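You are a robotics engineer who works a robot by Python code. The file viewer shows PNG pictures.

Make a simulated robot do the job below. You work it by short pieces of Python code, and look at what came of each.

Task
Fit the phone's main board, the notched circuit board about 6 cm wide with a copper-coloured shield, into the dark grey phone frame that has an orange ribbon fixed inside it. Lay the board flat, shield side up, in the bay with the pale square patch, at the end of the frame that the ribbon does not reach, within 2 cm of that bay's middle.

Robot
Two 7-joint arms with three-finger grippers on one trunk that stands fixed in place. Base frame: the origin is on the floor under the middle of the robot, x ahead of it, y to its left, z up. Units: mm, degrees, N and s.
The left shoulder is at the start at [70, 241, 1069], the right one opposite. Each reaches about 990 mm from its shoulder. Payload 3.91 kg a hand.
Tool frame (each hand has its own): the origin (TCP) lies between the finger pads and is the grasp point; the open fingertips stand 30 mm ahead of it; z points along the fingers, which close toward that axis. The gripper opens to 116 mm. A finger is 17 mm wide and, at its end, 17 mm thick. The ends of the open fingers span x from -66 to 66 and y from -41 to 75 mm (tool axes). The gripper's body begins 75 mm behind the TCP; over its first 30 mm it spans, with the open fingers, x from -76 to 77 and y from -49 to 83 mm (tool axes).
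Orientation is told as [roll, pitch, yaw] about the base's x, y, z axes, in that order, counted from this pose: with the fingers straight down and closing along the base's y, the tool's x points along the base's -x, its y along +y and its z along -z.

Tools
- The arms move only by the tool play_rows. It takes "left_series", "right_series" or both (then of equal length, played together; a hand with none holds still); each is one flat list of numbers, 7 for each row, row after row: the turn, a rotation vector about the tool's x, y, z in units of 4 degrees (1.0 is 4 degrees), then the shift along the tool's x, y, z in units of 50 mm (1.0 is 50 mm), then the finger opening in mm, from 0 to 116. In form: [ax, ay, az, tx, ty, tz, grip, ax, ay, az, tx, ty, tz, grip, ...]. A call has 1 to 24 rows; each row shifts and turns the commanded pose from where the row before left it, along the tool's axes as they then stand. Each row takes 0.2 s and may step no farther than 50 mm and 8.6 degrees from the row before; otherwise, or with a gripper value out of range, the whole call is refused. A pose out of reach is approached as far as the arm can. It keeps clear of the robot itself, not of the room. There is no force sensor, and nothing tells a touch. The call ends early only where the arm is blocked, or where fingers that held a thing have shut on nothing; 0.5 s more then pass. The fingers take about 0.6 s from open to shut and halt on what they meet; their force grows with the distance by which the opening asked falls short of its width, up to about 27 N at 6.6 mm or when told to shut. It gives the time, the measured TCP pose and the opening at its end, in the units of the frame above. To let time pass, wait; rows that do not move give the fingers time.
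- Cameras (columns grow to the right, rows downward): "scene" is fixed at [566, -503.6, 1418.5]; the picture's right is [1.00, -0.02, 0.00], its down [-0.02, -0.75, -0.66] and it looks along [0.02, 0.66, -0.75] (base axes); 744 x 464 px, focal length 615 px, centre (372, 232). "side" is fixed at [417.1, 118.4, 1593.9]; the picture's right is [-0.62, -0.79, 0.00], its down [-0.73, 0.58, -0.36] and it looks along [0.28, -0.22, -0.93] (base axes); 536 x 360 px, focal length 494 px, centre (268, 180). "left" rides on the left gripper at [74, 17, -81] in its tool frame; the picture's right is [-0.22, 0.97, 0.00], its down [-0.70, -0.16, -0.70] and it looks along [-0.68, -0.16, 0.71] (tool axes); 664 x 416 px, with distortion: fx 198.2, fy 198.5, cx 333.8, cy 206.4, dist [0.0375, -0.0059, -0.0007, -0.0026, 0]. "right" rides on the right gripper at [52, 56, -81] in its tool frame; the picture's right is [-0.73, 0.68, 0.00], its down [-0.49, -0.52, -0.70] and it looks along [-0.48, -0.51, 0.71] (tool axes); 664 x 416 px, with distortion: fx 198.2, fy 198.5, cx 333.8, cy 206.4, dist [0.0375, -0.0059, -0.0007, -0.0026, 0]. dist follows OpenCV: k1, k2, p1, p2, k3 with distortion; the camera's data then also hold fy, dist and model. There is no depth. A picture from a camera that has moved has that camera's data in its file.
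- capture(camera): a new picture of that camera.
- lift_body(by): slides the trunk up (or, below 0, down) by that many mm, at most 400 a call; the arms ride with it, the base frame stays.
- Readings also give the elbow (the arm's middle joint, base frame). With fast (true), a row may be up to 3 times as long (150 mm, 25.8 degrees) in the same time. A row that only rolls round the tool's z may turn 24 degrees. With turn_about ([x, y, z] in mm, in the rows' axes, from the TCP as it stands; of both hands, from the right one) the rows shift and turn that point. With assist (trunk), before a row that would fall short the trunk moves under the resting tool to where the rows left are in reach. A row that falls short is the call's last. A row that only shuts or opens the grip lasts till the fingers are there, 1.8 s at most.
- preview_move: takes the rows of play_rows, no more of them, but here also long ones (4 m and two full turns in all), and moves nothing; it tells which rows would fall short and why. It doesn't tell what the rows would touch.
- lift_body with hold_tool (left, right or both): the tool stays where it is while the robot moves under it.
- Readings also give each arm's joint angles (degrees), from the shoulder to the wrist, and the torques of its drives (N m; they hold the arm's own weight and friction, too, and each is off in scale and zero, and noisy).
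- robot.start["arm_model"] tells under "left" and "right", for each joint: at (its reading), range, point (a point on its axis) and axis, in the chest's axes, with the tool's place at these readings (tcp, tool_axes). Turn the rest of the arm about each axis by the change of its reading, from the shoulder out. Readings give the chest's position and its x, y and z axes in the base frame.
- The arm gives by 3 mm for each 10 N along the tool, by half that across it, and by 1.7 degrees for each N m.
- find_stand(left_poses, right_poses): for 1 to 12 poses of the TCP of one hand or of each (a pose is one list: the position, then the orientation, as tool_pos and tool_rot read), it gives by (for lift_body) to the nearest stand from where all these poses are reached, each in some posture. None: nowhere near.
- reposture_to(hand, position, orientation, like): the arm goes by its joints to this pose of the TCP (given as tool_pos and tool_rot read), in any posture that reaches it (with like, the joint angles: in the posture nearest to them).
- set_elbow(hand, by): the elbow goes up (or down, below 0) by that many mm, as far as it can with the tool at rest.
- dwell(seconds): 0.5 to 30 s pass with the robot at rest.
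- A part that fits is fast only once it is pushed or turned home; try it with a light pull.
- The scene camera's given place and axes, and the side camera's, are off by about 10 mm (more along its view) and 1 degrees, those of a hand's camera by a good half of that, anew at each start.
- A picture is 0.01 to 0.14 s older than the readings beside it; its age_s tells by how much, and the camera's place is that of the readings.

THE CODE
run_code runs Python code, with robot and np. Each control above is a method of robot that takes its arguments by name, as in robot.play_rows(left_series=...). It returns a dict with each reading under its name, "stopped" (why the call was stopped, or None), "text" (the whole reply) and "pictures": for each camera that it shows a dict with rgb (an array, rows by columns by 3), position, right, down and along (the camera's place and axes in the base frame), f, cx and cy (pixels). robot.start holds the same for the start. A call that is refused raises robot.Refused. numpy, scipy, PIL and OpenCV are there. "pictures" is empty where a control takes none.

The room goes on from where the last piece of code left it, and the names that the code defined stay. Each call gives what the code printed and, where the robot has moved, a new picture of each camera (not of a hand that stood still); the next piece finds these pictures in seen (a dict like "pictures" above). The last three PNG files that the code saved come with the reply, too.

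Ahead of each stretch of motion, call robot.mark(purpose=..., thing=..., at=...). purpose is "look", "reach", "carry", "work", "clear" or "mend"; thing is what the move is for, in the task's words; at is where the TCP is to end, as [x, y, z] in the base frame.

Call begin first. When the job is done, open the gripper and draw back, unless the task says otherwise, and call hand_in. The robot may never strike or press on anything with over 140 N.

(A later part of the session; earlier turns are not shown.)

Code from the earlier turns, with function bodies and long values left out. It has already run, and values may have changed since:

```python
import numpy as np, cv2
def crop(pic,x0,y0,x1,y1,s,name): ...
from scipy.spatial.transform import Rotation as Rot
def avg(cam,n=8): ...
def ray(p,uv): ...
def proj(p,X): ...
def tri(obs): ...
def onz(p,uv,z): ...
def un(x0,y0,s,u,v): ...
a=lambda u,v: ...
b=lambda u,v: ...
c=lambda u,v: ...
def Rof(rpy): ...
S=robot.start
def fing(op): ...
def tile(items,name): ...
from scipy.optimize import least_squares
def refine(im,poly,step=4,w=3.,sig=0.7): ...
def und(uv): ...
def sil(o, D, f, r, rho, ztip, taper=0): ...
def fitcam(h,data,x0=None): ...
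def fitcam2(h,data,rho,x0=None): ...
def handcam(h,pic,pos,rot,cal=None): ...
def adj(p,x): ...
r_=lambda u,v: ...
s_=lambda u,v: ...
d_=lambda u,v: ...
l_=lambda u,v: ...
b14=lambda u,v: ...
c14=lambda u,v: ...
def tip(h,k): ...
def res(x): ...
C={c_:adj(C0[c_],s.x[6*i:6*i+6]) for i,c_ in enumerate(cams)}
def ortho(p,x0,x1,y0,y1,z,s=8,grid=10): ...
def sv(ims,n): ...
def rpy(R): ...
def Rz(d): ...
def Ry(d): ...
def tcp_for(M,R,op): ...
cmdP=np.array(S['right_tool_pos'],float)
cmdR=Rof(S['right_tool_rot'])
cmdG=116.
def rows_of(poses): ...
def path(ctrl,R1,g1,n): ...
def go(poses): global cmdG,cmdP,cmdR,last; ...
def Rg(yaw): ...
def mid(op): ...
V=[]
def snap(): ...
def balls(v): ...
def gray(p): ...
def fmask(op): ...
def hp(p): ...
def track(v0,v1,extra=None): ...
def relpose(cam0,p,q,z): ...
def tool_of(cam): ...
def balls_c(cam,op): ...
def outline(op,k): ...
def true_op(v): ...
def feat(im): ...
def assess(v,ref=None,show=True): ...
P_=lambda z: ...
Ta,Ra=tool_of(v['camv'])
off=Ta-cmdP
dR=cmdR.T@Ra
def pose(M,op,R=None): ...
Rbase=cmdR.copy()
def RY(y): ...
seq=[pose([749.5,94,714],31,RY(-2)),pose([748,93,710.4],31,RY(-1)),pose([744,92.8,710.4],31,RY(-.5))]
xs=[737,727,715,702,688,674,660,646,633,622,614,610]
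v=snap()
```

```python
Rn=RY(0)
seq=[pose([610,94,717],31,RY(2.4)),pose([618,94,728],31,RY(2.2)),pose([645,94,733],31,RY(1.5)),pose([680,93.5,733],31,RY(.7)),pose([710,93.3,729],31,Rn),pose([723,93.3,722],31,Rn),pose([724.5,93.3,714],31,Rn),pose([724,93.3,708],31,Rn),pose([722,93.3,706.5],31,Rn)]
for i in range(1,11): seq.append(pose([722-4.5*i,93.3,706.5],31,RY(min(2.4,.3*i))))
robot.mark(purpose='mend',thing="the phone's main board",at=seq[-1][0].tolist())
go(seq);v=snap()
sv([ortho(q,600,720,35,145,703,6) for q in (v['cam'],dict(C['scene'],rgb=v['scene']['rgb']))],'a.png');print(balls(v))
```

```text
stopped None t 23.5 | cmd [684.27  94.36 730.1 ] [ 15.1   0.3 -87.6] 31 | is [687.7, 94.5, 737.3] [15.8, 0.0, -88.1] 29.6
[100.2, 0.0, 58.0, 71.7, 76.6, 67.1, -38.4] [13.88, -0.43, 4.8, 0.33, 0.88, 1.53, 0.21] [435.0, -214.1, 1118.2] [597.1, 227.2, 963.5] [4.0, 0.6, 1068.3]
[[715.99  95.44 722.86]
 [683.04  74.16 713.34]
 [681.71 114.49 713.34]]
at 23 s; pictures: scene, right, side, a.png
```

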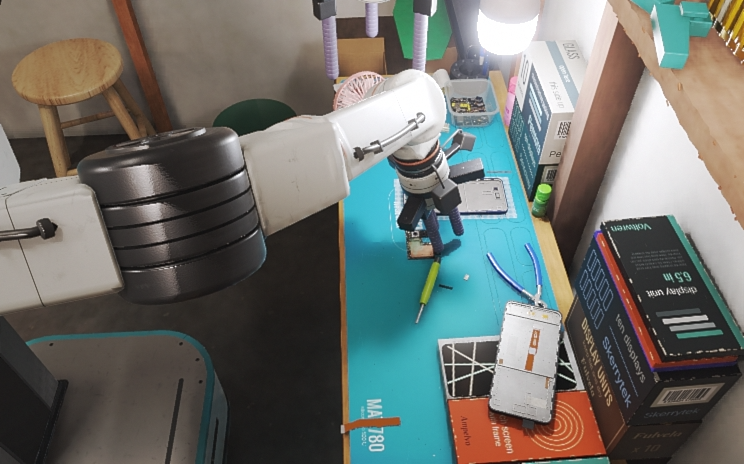

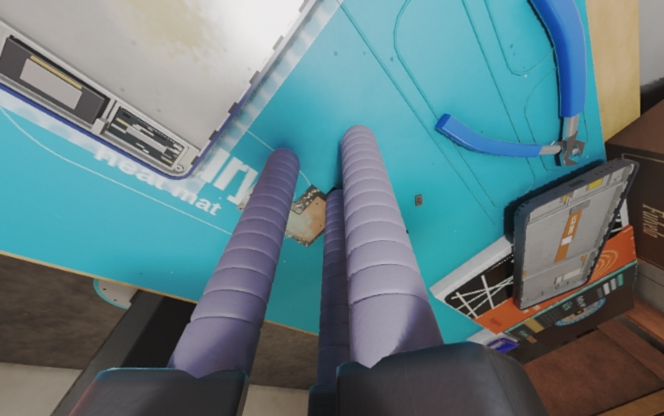

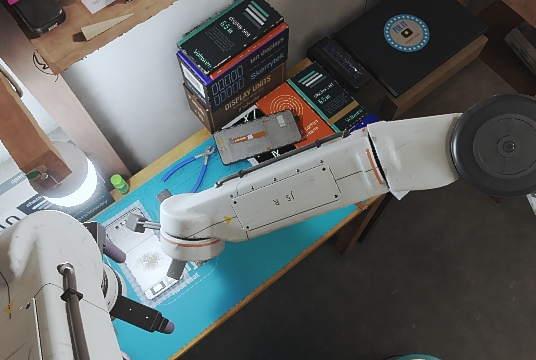

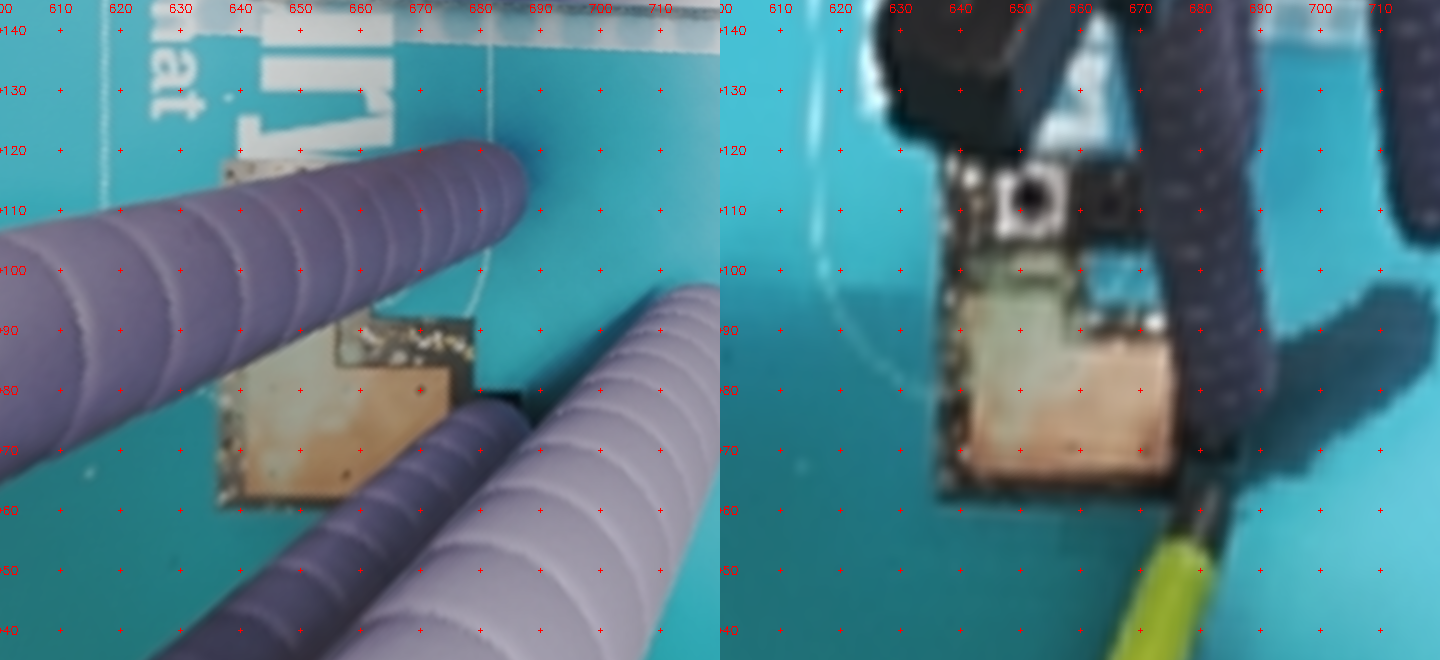

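```python
AM=S['arm_model']['right']
def fk(q):
    pts=np.array(AM['point'],float);ax=np.array(AM['axis'],float);tcp=np.array(AM['tcp'],float);TA=np.array(AM['tool_axes'],float)
    for i in range(7):
        R=Rot.from_rotvec(ax[i]/np.linalg.norm(ax[i])*np.radians(q[i]-AM['at'][i])).as_matrix();o=pts[i].copy()
        pts[i+1:]=(pts[i+1:]-o)@R.T+o;ax[i+1:]=ax[i+1:]@R.T;tcp=R@(tcp-o)+o;TA=TA@R.T
    return pts,ax,tcp,TA
free=[([106.4,6.6,58.6,75.9,79.5,71.6,-41.4],[20.56,2.0,8.58,-4.01,-0.23,-0.19,0.12]),([99.2,-1.5,58.3,62.5,79.8,70.8,-43.6],[21.69,1.86,7.62,-4.02,-0.29,-0.31,0.16]),([98.8,-0.9,58.4,63.6,79.3,69.8,-42.5],[21.22,1.8,7.59,-3.86,-0.26,-0.23,0.15]),([98.7,-1.0,58.3,63.6,79.0,69.8,-42.2],[21.32,1.74,7.37,-3.9,-0.29,-0.33,0.16]),([94.9,-6.8,59.1,49.5,81.3,72.2,-51.0],[21.98,1.22,6.33,-4.15,-0.28,-0.37,0.16]),(S['right_joint angles'],S['right_joint torques'])]
def greg(q):
    pts,ax,tcp,TA=fk(q);ms=[(pts[3],3),(pts[5],5),(tcp-100*TA[2],7)]
    return np.array([[ (ax[j]@np.cross(p-pts[j],[0,0,1.])/1000 if j<k else 0) for p,k in ms] for j in range(7)])
Ag=np.vstack([np.c_[greg(q),np.eye(7)] for q,t in free]);bg=np.concatenate([t for q,t in free]);wg=np.linalg.lstsq(Ag,bg,rcond=None)[0];print(wg,np.std(Ag@wg-bg))
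def force(q,t,op):
    pts,ax,tcp,TA=fk(q);p=tcp+TA.T@mid(op)-[0,0,8];J=np.array([np.cross(ax[j],p-pts[j])/1000 for j in range(7)])
    d=np.array(t)-np.c_[greg(q),np.eye(7)]@wg;W=np.array([1,2,2,2,4,4,4.]);F=np.linalg.lstsq(-J*W[:,None],d*W,rcond=None)[0];return F,d+J@F
for n,q,t,op in [('V2',[98.2,-1.1,58.2,63.2,79.1,69.4,-42.3],[19.17,0.75,6.17,-3.32,-0.12,-0.06,0.23],74),('V3',[98.1,-1.1,58.2,63.0,79.4,69.6,-42.7],[18.44,0.11,6.32,-3.88,-0.23,-0.75,0.1],57),('V5',[97.8,-1.4,58.2,62.3,79.3,69.7,-43.0],[12.37,-0.91,3.27,-1.66,0.19,-0.56,0.18],70),('V6',[97.7,-1.5,58.2,62.0,79.4,69.9,-43.3],[11.58,-0.67,2.38,-2.23,-0.1,-1.25,0.19],63),('V9',[104.1,2.6,57.1,86.5,72.7,66.1,-26.2],[16.97,0.56,8.09,-1.7,0.15,-0.2,0.21],30),('V10',last['right_joint angles'],last['right_joint torques'],30)]: print(n,*force(q,t,op))
```

```text
[33.11 14.59  1.83 -0.51  0.67  1.63 -1.35 -0.19 -0.19  0.14] 0.17529531224574568
V2 [ 0.01 -0.4   4.28] [ 0.44 -0.44 -0.28 -0.21 -0.08  0.11  0.08]
V3 [-2.77 -2.76  6.77] [ 0.3  -0.46 -0.28 -0.39 -0.    0.12 -0.1 ]
V5 [-2.5  -3.37 17.06] [ 0.84 -0.57 -0.49 -0.23 -0.04  0.09 -0.04]
V6 [-5.99 -4.63 20.81] [ 1.21 -0.53 -0.63 -0.16  0.05  0.02 -0.06]
V9 [ 1.96 -1.49  2.99] [-0.27 -0.02  0.11  0.19 -0.2   0.07  0.05]
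V10 [6.74 2.09 7.5 ] [ 0.08 -0.7  -0.08 -0.12 -0.41  0.31  0.09]
at 23 s; pictures: none, as the robot has not moved
```

```python
va=v;last=robot.dwell(seconds=2);v=snap()
print(last['t'],force(last['right_joint angles'],last['right_joint torques'],30))
p,q=track(va,v);X=np.array([onz(va['cam'],u,702) for u in p]);k=(X[:,0]>550)&(X[:,0]<830)&(abs(X[:,1]-100)<160)
c_,x,e,n=relpose(va['cam'],p[k],q[k],702);print(x,e,n,balls_c(c_,30)-balls_c(va['cam'],30))
```

```text
25.5 (array([5.54, 1.74, 7.58]), array([-0.09, -0.73, -0.06, -0.36, -0.3 ,  0.33,  0.02]))
[-0.86 -0.29 -0.01  0.08  0.07  0.  ] 0.07874611686196431 192 [[-0.97 -0.16 -0.07]
 [-0.98 -0.15 -0.06]
 [-0.98 -0.15 -0.  ]]
at 25 s; pictures: scene, side
```

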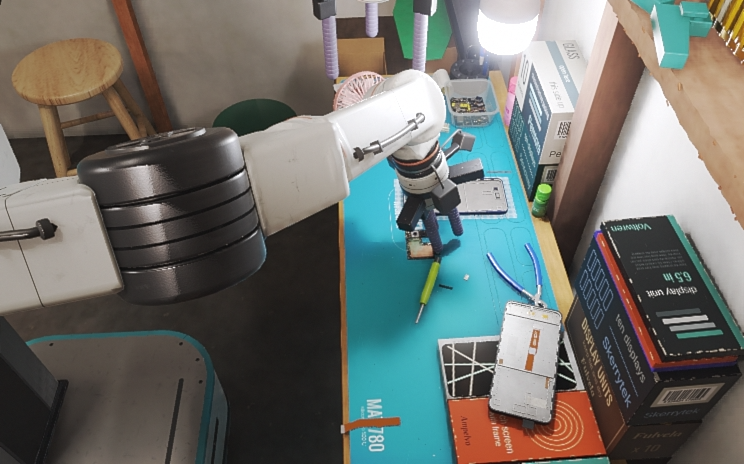

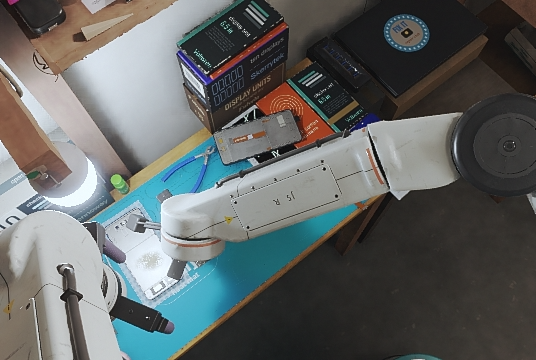

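```python
Rn=RY(-1)
seq=[pose([679,93.3,713],31,RY(2.4)),pose([678,92.5,721],31,RY(2)),pose([672,90.5,724],52,RY(.5)),pose([666,89.2,723],69,Rn),pose([665,89.2,719],69,Rn),pose([665,89.2,713],69,Rn),pose([665,89.2,708],69,Rn),pose([665,89.2,707.5],61,Rn),pose([664,89.2,707.5],61,Rn)]
xs=[659,651,641,631,621,611,601,591,582,575,571]
for i,x in enumerate(xs): seq.append(pose([x,89.2-(664-x)*.1,707.5+(664-x)*.005],61,RY(-1+(i+1)/len(xs))))
robot.mark(purpose='mend',thing="the phone's main board",at=seq[-1][0].tolist())
go(seq);v=snap()
sv([ortho(q,520,640,30,140,702,6) for q in (v['cam'],dict(C['scene'],rgb=v['scene']['rgb']))],'a.png');print(balls(v),force(last['right_joint angles'],last['right_joint torques'],61))
```

```text
stopped None t 29.8 | cmd [585.51  80.71 733.52] [ 15.1   0.3 -90. ] 61 | is [587.0, 81.9, 736.3] [15.8, 0.1, -90.4] 60.0
[106.3, 4.5, 56.2, 93.9, 69.8, 66.2, -17.7] [14.87, -0.37, 8.0, -1.09, 0.39, -0.08, 0.07] [432.2, -243.1, 1158.7] [597.1, 227.4, 963.5] [4.2, 0.7, 1068.6]
[[629.93  81.62 726.  ]
 [574.13  48.69 710.22]
 [574.59 115.37 710.33]] (array([ 3.13, -2.09,  4.53]), array([-0.67, -0.36,  0.22, -0.13, -0.23,  0.27, -0.12]))
at 30 s; pictures: scene, right, side, a.png
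```

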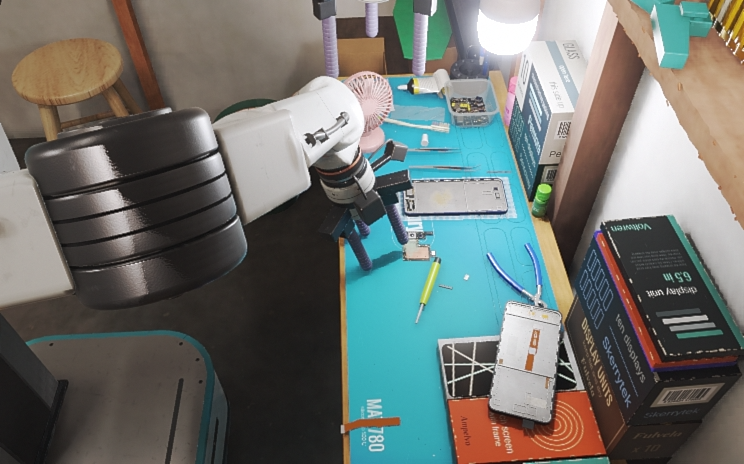

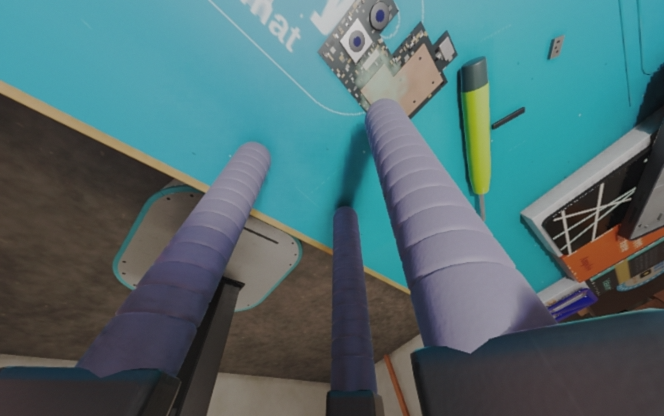

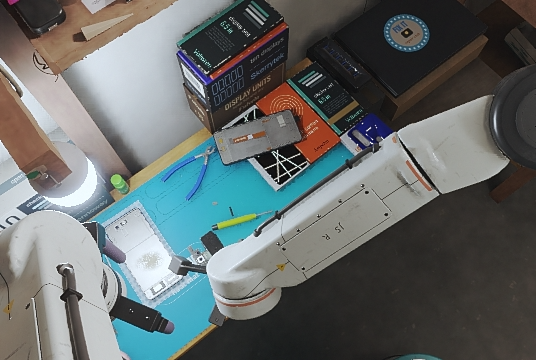

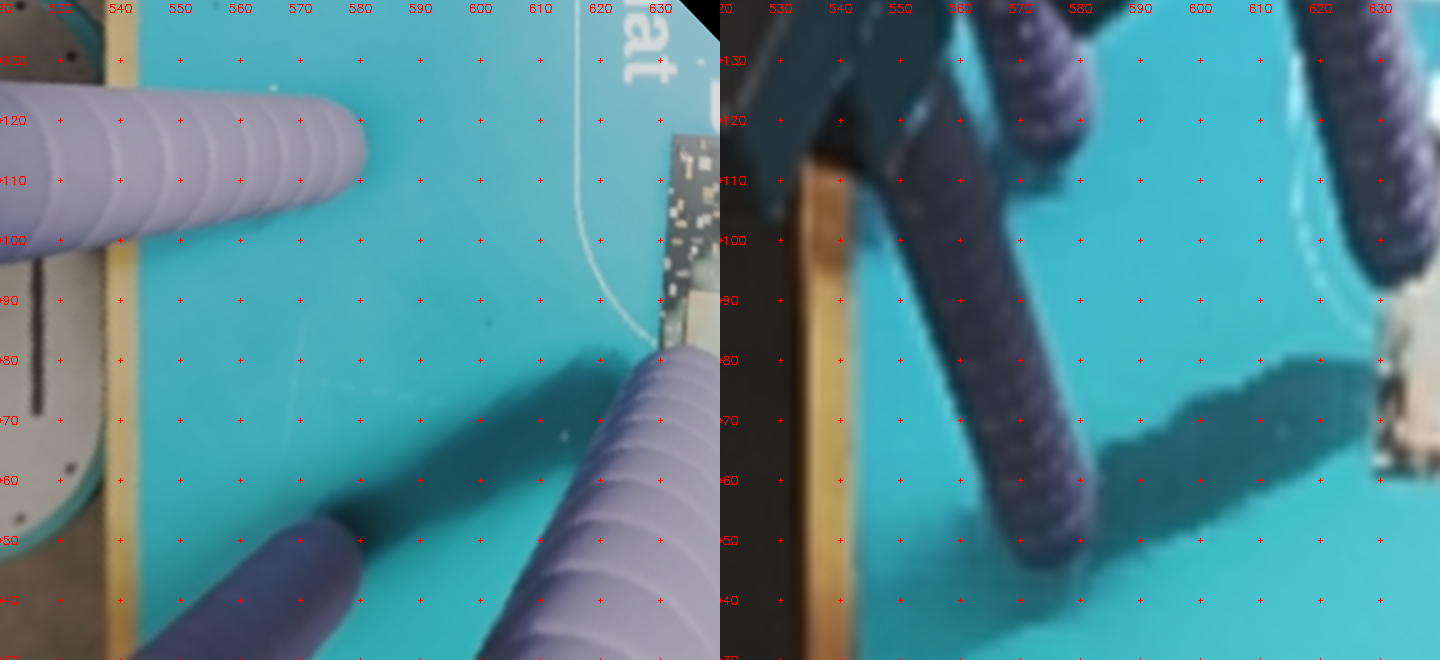

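```python
def hpf(im):
    g=im[...,0].astype(np.float32)*.7+im[...,1]*.3;g=np.log(g+10);return (cv2.GaussianBlur(g,(0,0),1.5)-cv2.GaussianBlur(g,(0,0),10)).astype(np.float32)
def omatch(ca,opa,cb,opb,box,z,s=4,hw=24,sr=20,step=20,excl=(),thr=.8):
    Ia,Ib=hpf(ortho(ca,*box,z,s,0)),hpf(ortho(cb,*box,z,s,0))
    def mk(c_,op):
        m=255-fmask(op);m[:2]=0;m[:,:2]=0;m[:,-2:]=0;return ortho(dict(c_,rgb=m),*box,z,s,0)>250
    M=mk(ca,opa)&mk(cb,opb)
    for x0,x1,y0,y1 in excl: M[max(0,int((box[3]-y1)*s)):max(0,int((box[3]-y0)*s)),max(0,int((x0-box[0])*s)):max(0,int((x1-box[0])*s))]=False
    Xa=[];Xb=[]
    for r in range(hw+sr,Ia.shape[0]-hw-sr,step):
        for c_ in range(hw+sr,Ia.shape[1]-hw-sr,step):
            if not M[r-hw:r+hw,c_-hw:c_+hw].all(): continue
            t=Ia[r-hw:r+hw,c_-hw:c_+hw];gy,gx=np.gradient(t);ev=np.linalg.eigvalsh([[np.mean(gx*gx),np.mean(gx*gy)],[np.mean(gx*gy),np.mean(gy*gy)]])
            if ev[0]<.12*ev[1] or ev[0]<4e-7: continue
            cc=cv2.matchTemplate(Ib[r-hw-sr:r+hw+sr,c_-hw-sr:c_+hw+sr],t,cv2.TM_CCOEFF_NORMED);i,j=np.unravel_index(cc.argmax(),cc.shape)
            if cc[i,j]<thr or min(i,j)==0 or max(i,j)==2*sr: continue
            di=.5*(cc[i-1,j]-cc[i+1,j])/(cc[i-1,j]-2*cc[i,j]+cc[i+1,j]);dj=.5*(cc[i,j-1]-cc[i,j+1])/(cc[i,j-1]-2*cc[i,j]+cc[i,j+1])
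            a_=np.array([box[0]+c_/s,box[3]-r/s,z]);Xa.append(a_);Xb.append(a_+[(j+dj-sr)/s,-(i+di-sr)/s,0])
    return np.array(Xa).reshape(-1,3),np.array(Xb).reshape(-1,3)
def reg(ca,opa,cb,opb,box,z,rs=.2,**k):
    c0=cb
    for it in range(2):
        Xa,Xb=omatch(ca,opa,cb,opb,box,z,**k);uv=proj(cb,Xb)
        f=lambda x:np.r_[(proj(adj(c0,x),Xa)-uv).ravel(),x[3:]/rs*.15]
        s=least_squares(f,np.zeros(6),loss='soft_l1',f_scale=.3);s=least_squares(f,s.x,loss='cauchy',f_scale=.3);cb=adj(c0,s.x)
    return cb,s.x,round(float(np.median(abs(s.fun))),3),len(Xa)
print(len(V))
ex=[(626,720,55,121),(630,830,142,260),(630,690,-60,60),(745,850,-90,85)]
for i in (10,11,12):
    cb,*r=reg(V[9]['cam'],V[9]['op'],V[i]['cam'],V[i]['op'],(540,770,-70,215),701.4,excl=ex);print(i,r,balls_c(cb,V[i]['op'])[1:].ravel());V[i]['c9']=cb
print(balls(V[9])[1:].ravel())
sv([ortho(V[i]['c9'],625,700,50,130,702.4,9) for i in (10,11)],'a.png')
sv([ortho(q,610,700,45,135,702.4,8) for q in (V[12]['c9'],dict(C['scene'],rgb=v['scene']['rgb']))],'b.png')
```

```text
13
10 [array([-1.18, -0.74, -1.3 ,  0.16, -0.09,  0.15]), 0.077, 50] [682.17  73.63 711.84 680.73 113.96 711.95]
11 [array([-0.05, -1.02, -1.08,  0.09,  0.05,  0.13]), 0.063, 52] [681.22  73.52 711.9  679.8  113.85 711.96]
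12 [array([-0.78, -0.58, -1.38, -0.38, -0.2 ,  0.06]), 0.181, 50] [573.8   47.37 709.17 574.19 114.05 708.85]
[611.39  73.85 709.85 609.67 114.87 709.85]
at 30 s; pictures: a.png, b.png
```

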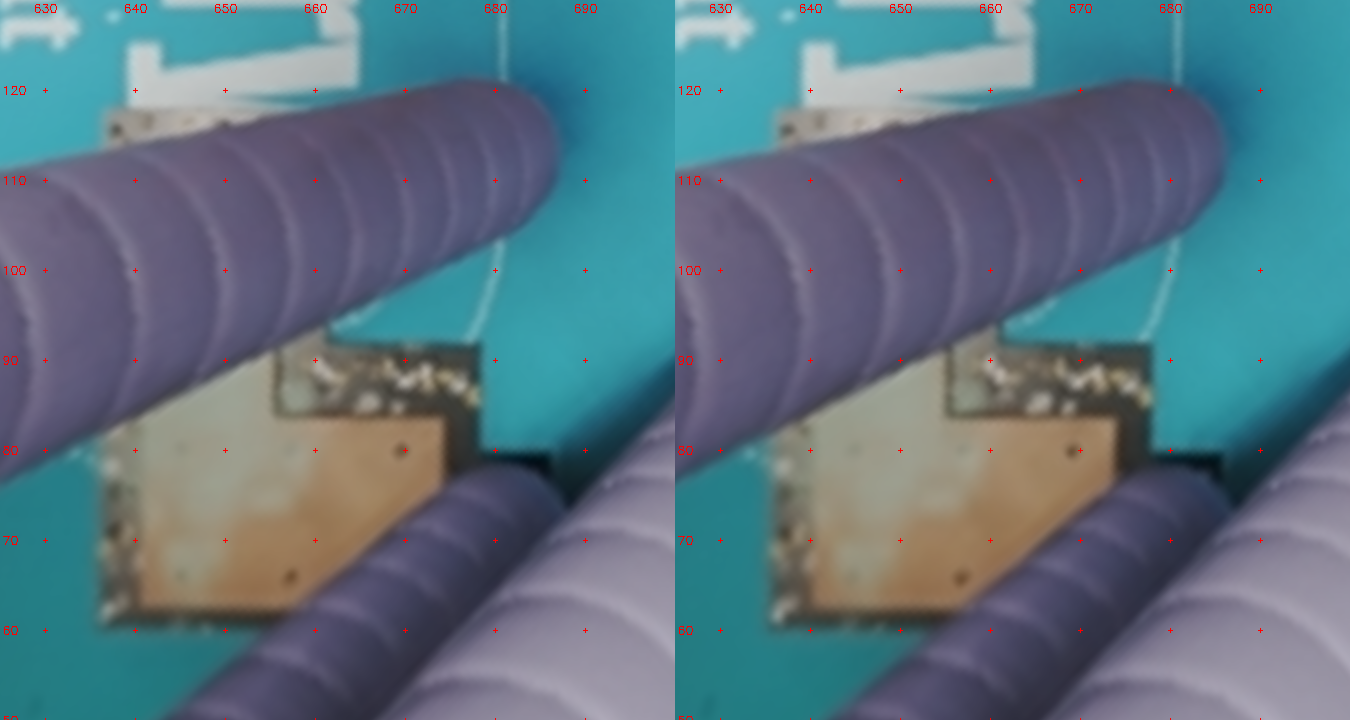

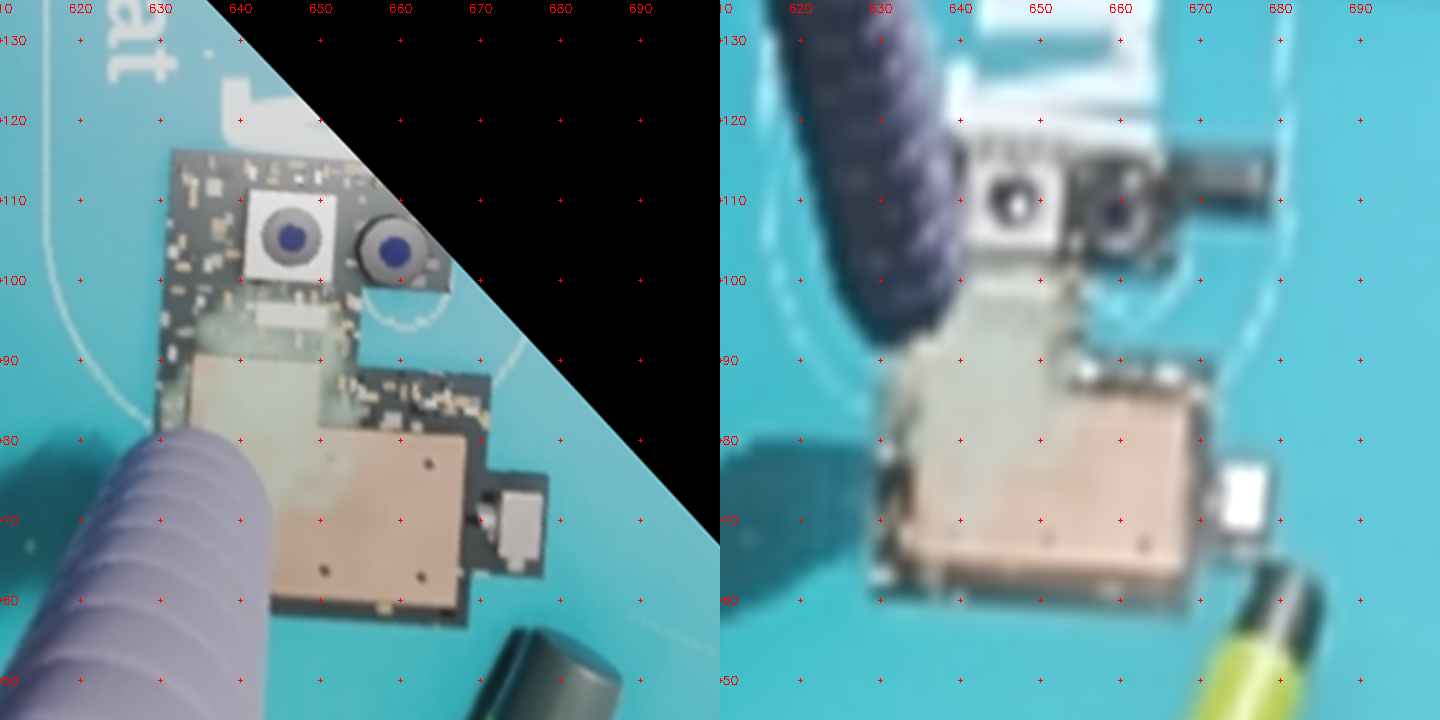

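```python
Rn=RY(0);ZP=709.3
seq=[pose([572,80.5,715],61,Rn),pose([578,81,727],55,Rn),pose([605,83,733],45,Rn),pose([642,86,733],36,Rn),pose([674,88.5,730],31,Rn),pose([687,89.5,724],31,Rn),pose([689,89.5,715],31,Rn),pose([688,89.5,ZP],31,Rn)]
def stroke(x0,x1,y,yaw0,yaw1,back=7):
    o=[pose([x0+(x1-x0)*t,y,ZP],31,RY(yaw0+(yaw1-yaw0)*t)) for t in (.22,.5,.78,1)]
    if back: o+=[pose([x1+back*.7,y,ZP],31,RY(yaw1)),pose([x1+back,y,ZP],31,RY(yaw1))]
    return o
seq+=stroke(688,664,89.5,0,1.2)+stroke(671,646,89.5,1.2,2.4,0)
robot.mark(purpose='mend',thing="the phone's main board",at=seq[-1][0].tolist())
go(seq);v=snap()
def look(x0,x1):
    sv([ortho(q,x0,x1,35,135,702.5,6.5) for q in (v['cam'],dict(C['scene'],rgb=v['scene']['rgb']))],'a.png');print(balls(v),force(last['right_joint angles'],last['right_joint torques'],cmdG)[0])
look(570,680)
```

```text
stopped None t 33.8 | cmd [653.27  90.56 732.9 ] [ 15.1   0.3 -87.6] 31 | is [654.8, 89.9, 737.4] [15.2, -0.1, -87.7] 29.9
[102.3, 1.9, 57.4, 79.4, 75.1, 66.4, -33.0] [15.73, -0.94, 7.16, -1.04, 0.49, 0.35, 0.24] [437.2, -224.9, 1131.4] [597.2, 227.3, 963.4] [4.4, 0.6, 1068.6]
[[683.07  91.01 722.7 ]
 [649.97  69.34 713.52]
 [648.34 109.92 713.45]] [ 3.53 -1.5   5.43]
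at 34 s; pictures: scene, right, side, a.png
```

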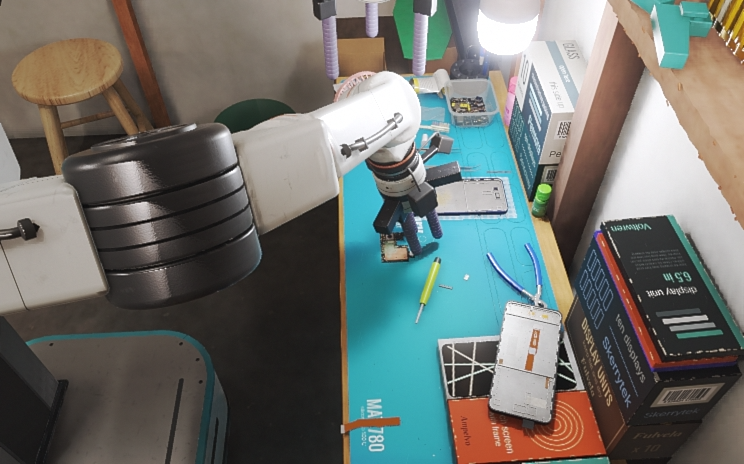

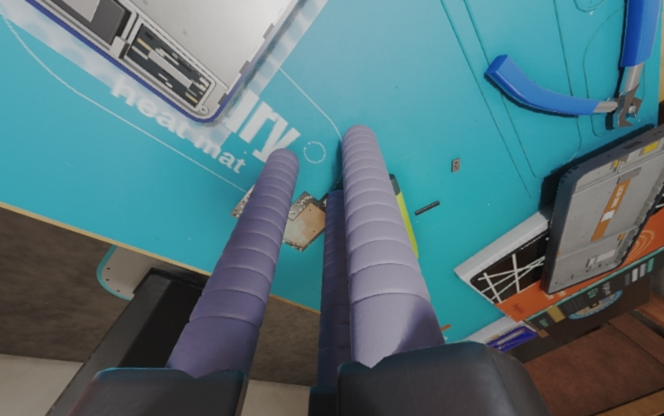

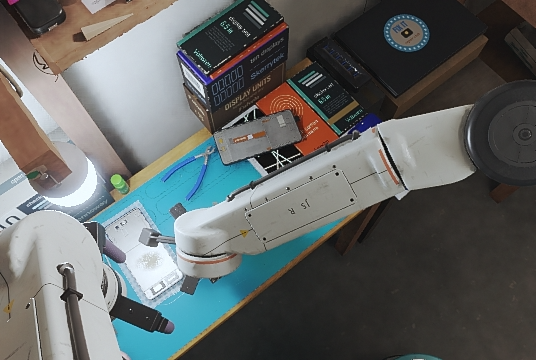

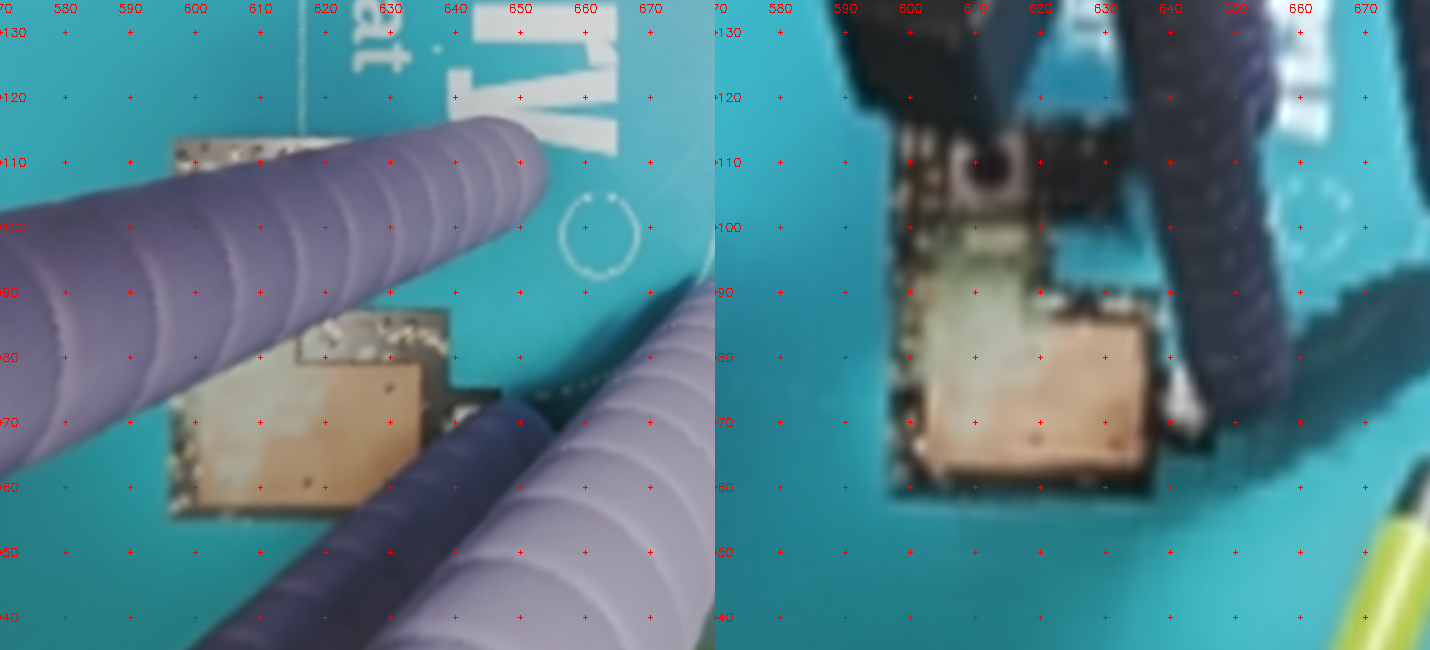

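```python
y=89.0
seq=[pose([651,y,ZP],31,RY(2.4)),pose([653.5,y,ZP],31,RY(2.4))]+stroke(653.5,627,y,2.4,2.4)+stroke(634,608,y,2.4,2.4)+stroke(615,589,y,2.4,2.4,0)
robot.mark(purpose='mend',thing="the phone's main board",at=seq[-1][0].tolist())
go(seq);v=snap();look(510,620)
```

```text
stopped None t 37.7 | cmd [596.27  90.06 732.9 ] [ 15.1   0.3 -87.6] 31 | is [597.4, 91.4, 737.6] [15.5, -0.2, -87.6] 29.9
[105.3, 3.6, 57.1, 91.0, 70.9, 66.4, -22.7] [14.64, 0.77, 7.35, -1.35, 0.49, -0.06, 0.15] [431.8, -239.1, 1152.8] [597.1, 227.2, 963.6] [4.2, 0.6, 1068.6]
[[625.75  92.54 723.05]
 [592.73  70.79 713.72]
 [591.03 111.38 713.58]] [ 2.48 -0.93  5.01]
at 38 s; pictures: scene, right, side, a.png
```

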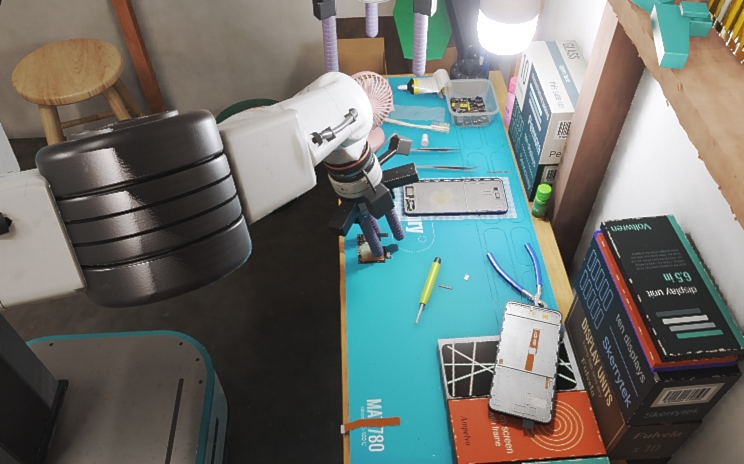

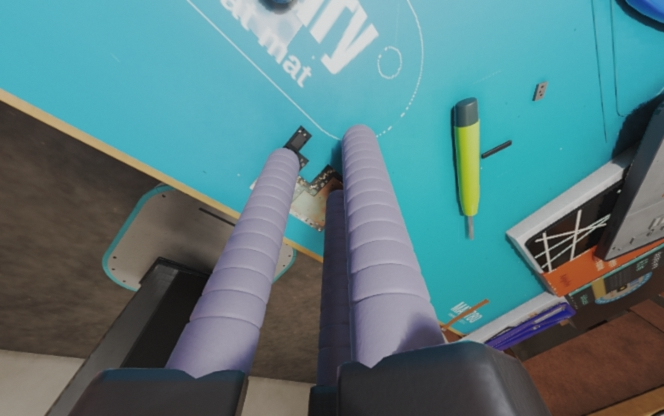

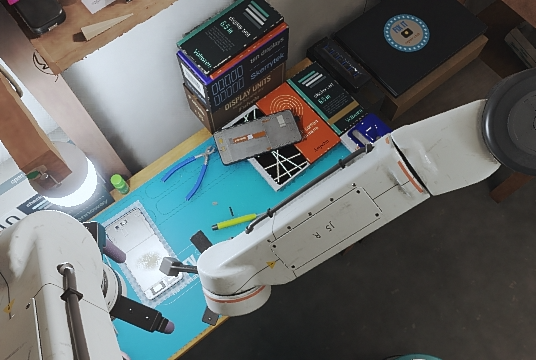

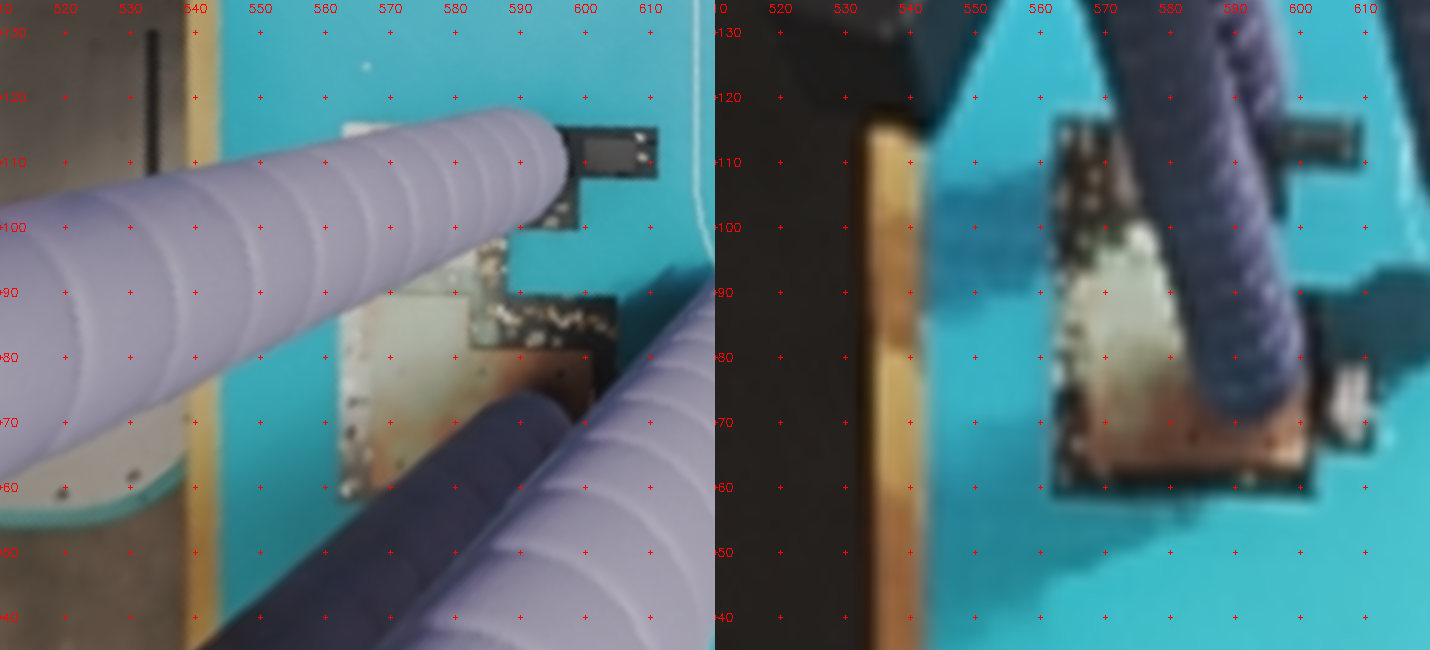

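```python
y=88.5;Rn=RY(2.6)
seq=[pose([590,y,716],31,Rn),pose([597,y,721],31,Rn),pose([611,y,721],31,Rn),pose([621,y,717],31,Rn),pose([622,y,711],31,Rn),pose([620,y,ZP],31,Rn)]+stroke(620,592,y,2.6,2.6,0)
robot.mark(purpose='mend',thing="the phone's main board",at=seq[-1][0].tolist())
go(seq);v=snap();look(510,620)
```

```text
stopped None t 40.1 | cmd [599.26  89.58 732.9 ] [ 15.1   0.3 -87.4] 31 | is [600.4, 89.6, 737.5] [15.3, 0.0, -87.7] 29.9
[104.9, 3.8, 57.1, 90.4, 70.9, 66.2, -23.2] [14.81, -0.6, 7.56, -0.74, 0.59, 0.38, 0.16] [431.0, -236.6, 1148.6] [597.3, 227.1, 963.5] [4.3, 0.5, 1068.6]
[[628.7   90.74 722.85]
 [595.61  69.08 713.57]
 [593.98 109.67 713.57]] [ 4.24 -0.95  4.43]
at 40 s; pictures: scene, right, side, a.png
```

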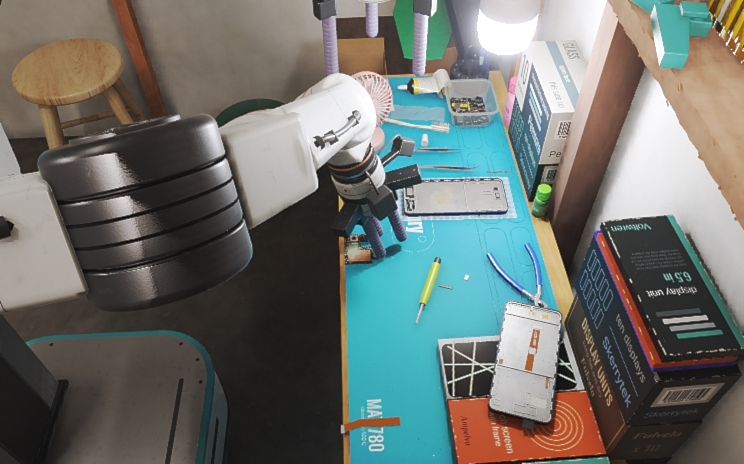

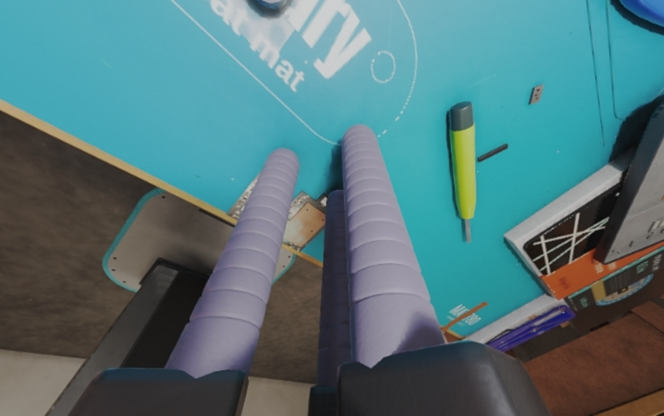

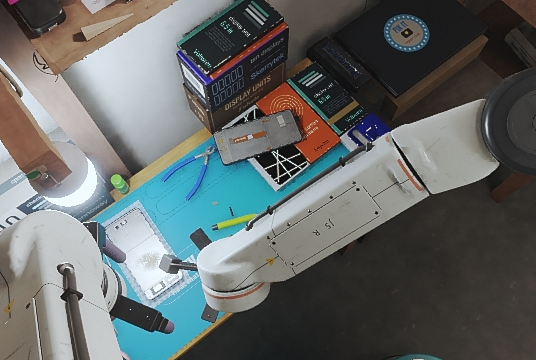

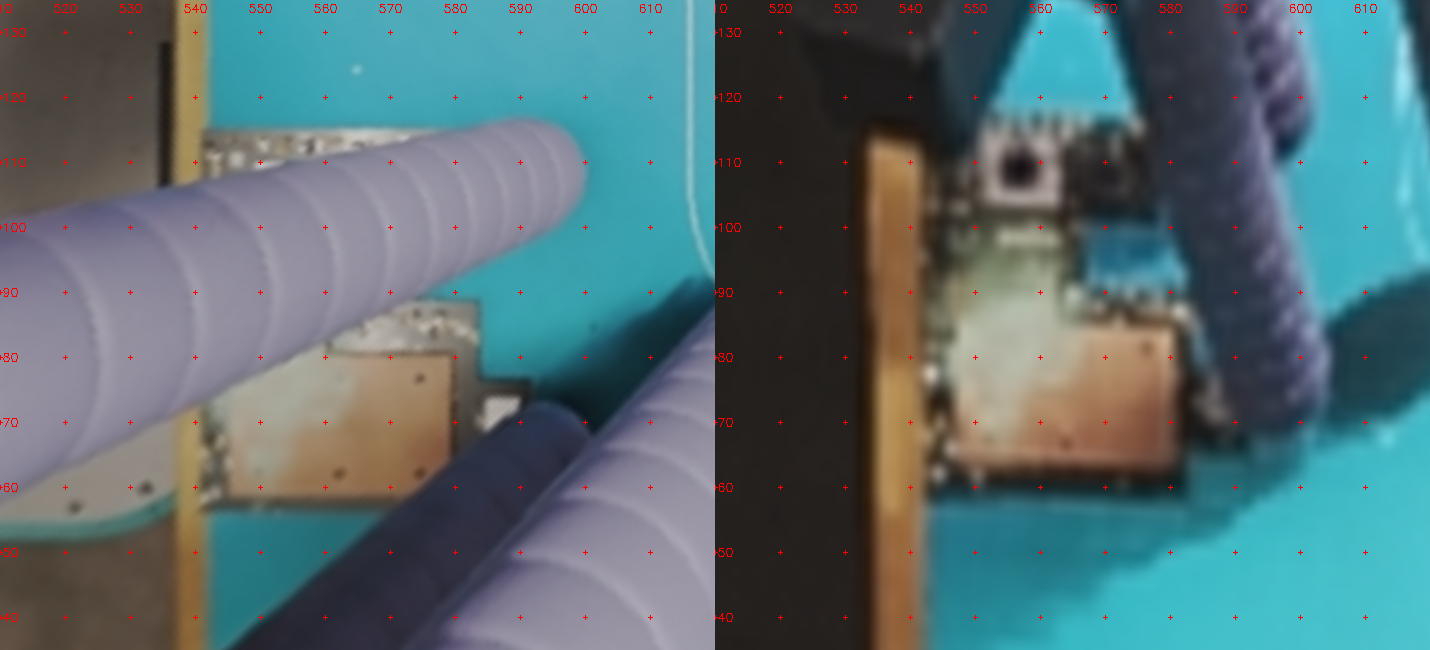

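```python
y=89.0
seq=[pose([598,y,ZP+1.5],31,Rn),pose([602,y,ZP+.5],31,Rn),pose([601,y,ZP],31,Rn)]+stroke(601,576.3,y,2.6,2.7,0)
robot.mark(purpose='mend',thing="the phone's main board",at=seq[-1][0].tolist())
go(seq);v=snap();look(500,610)
```

```text
stopped None t 41.9 | cmd [583.56  90.09 732.9 ] [ 15.1   0.3 -87.3] 31 | is [585.5, 91.8, 735.9] [15.4, 0.1, -87.6] 29.9
[105.5, 3.9, 57.2, 93.1, 69.8, 66.3, -20.6] [14.43, 0.72, 7.16, -0.8, 0.61, 0.47, 0.09] [429.4, -240.0, 1149.9] [597.2, 227.2, 963.5] [4.2, 0.6, 1068.6]
[[613.82  93.01 721.3 ]
 [580.79  71.32 711.93]
 [579.08 111.9  712.  ]] [4.02 0.65 3.8 ]
at 42 s; pictures: scene, right, side, a.png
```

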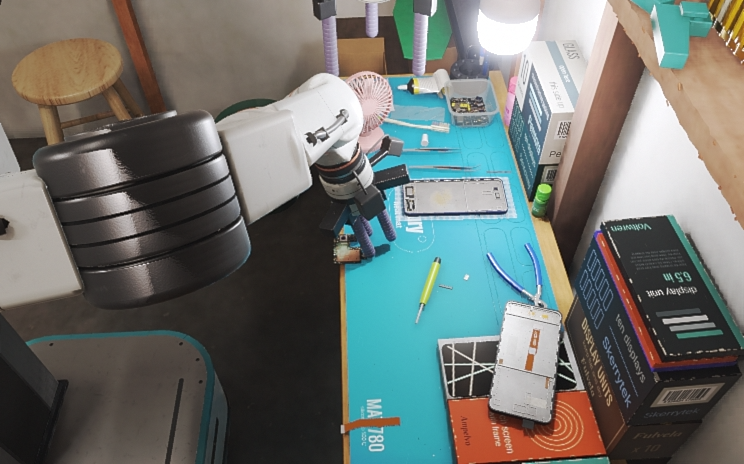

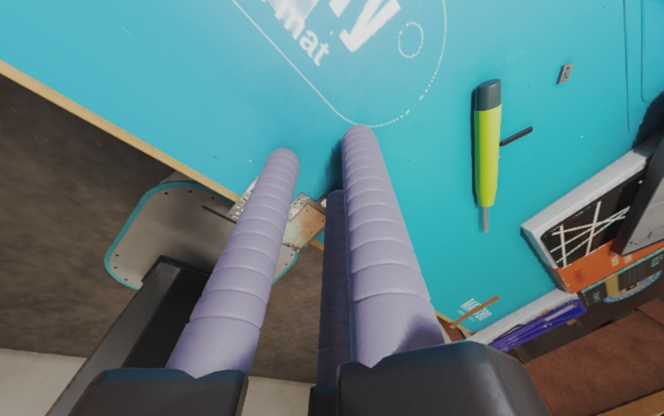

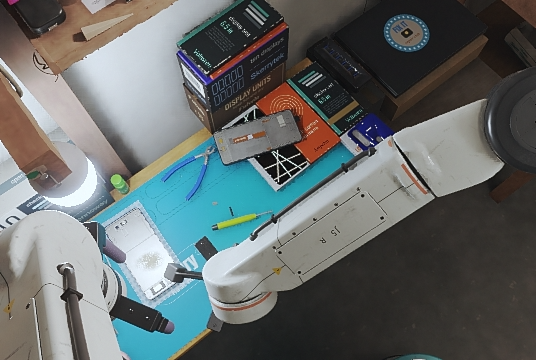

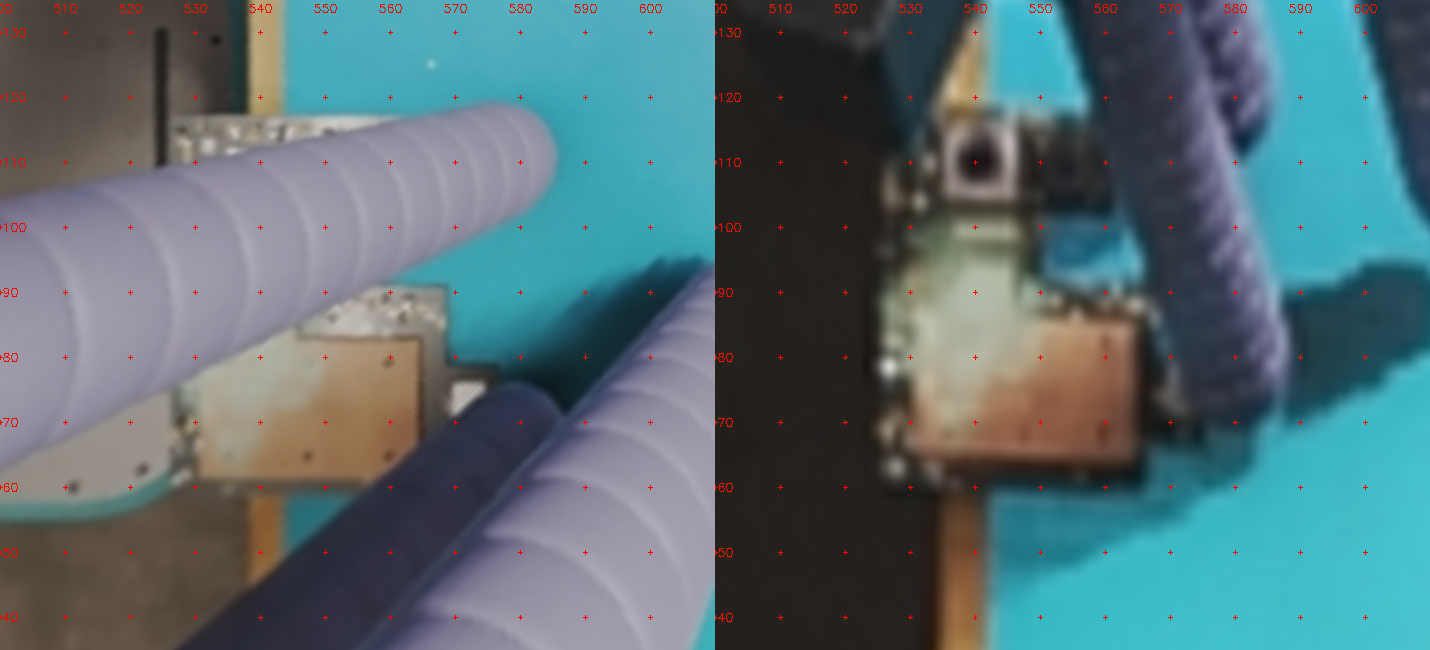

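```python
Rn=RY(0)
seq=[pose([581,y,ZP+2],31,RY(2.7)),pose([583,y,718],31,RY(2.7)),pose([579,88.5,725],40,RY(2.2)),pose([563,87.5,728],60,RY(1.4)),pose([543,86.7,728],80,RY(.6)),pose([530,86.3,725],80,Rn),pose([526.5,86.3,720],80,Rn),pose([526.5,86.3,716],80,Rn)]
robot.mark(purpose='reach',thing="the phone's main board",at=pose([526.5,86.3,705.3],80,Rn)[0].tolist())
go(seq);v=snap();look(500,610)
crop(v['right'],200,90,420,260,5,'b.png')
```

```text
stopped None t 43.7 | cmd [545.6   87.12 742.8 ] [ 15.1   0.3 -90. ] 80 | is [545.6, 86.6, 743.0] [15.4, 0.2, -89.8] 79.8
[108.5, 4.4, 56.9, 100.6, 68.3, 66.8, -12.0] [17.3, 2.57, 8.62, -3.02, -0.26, -0.04, 0.15] [428.6, -240.2, 1167.0] [597.5, 227.3, 963.3] [3.7, 0.6, 1067.2]
[[598.    86.81 735.03]
 [528.15  44.72 715.6 ]
 [527.86 128.55 715.9 ]] [ 0.46  0.21 -0.92]
at 44 s; pictures: scene, right, side, a.png, b.png
```

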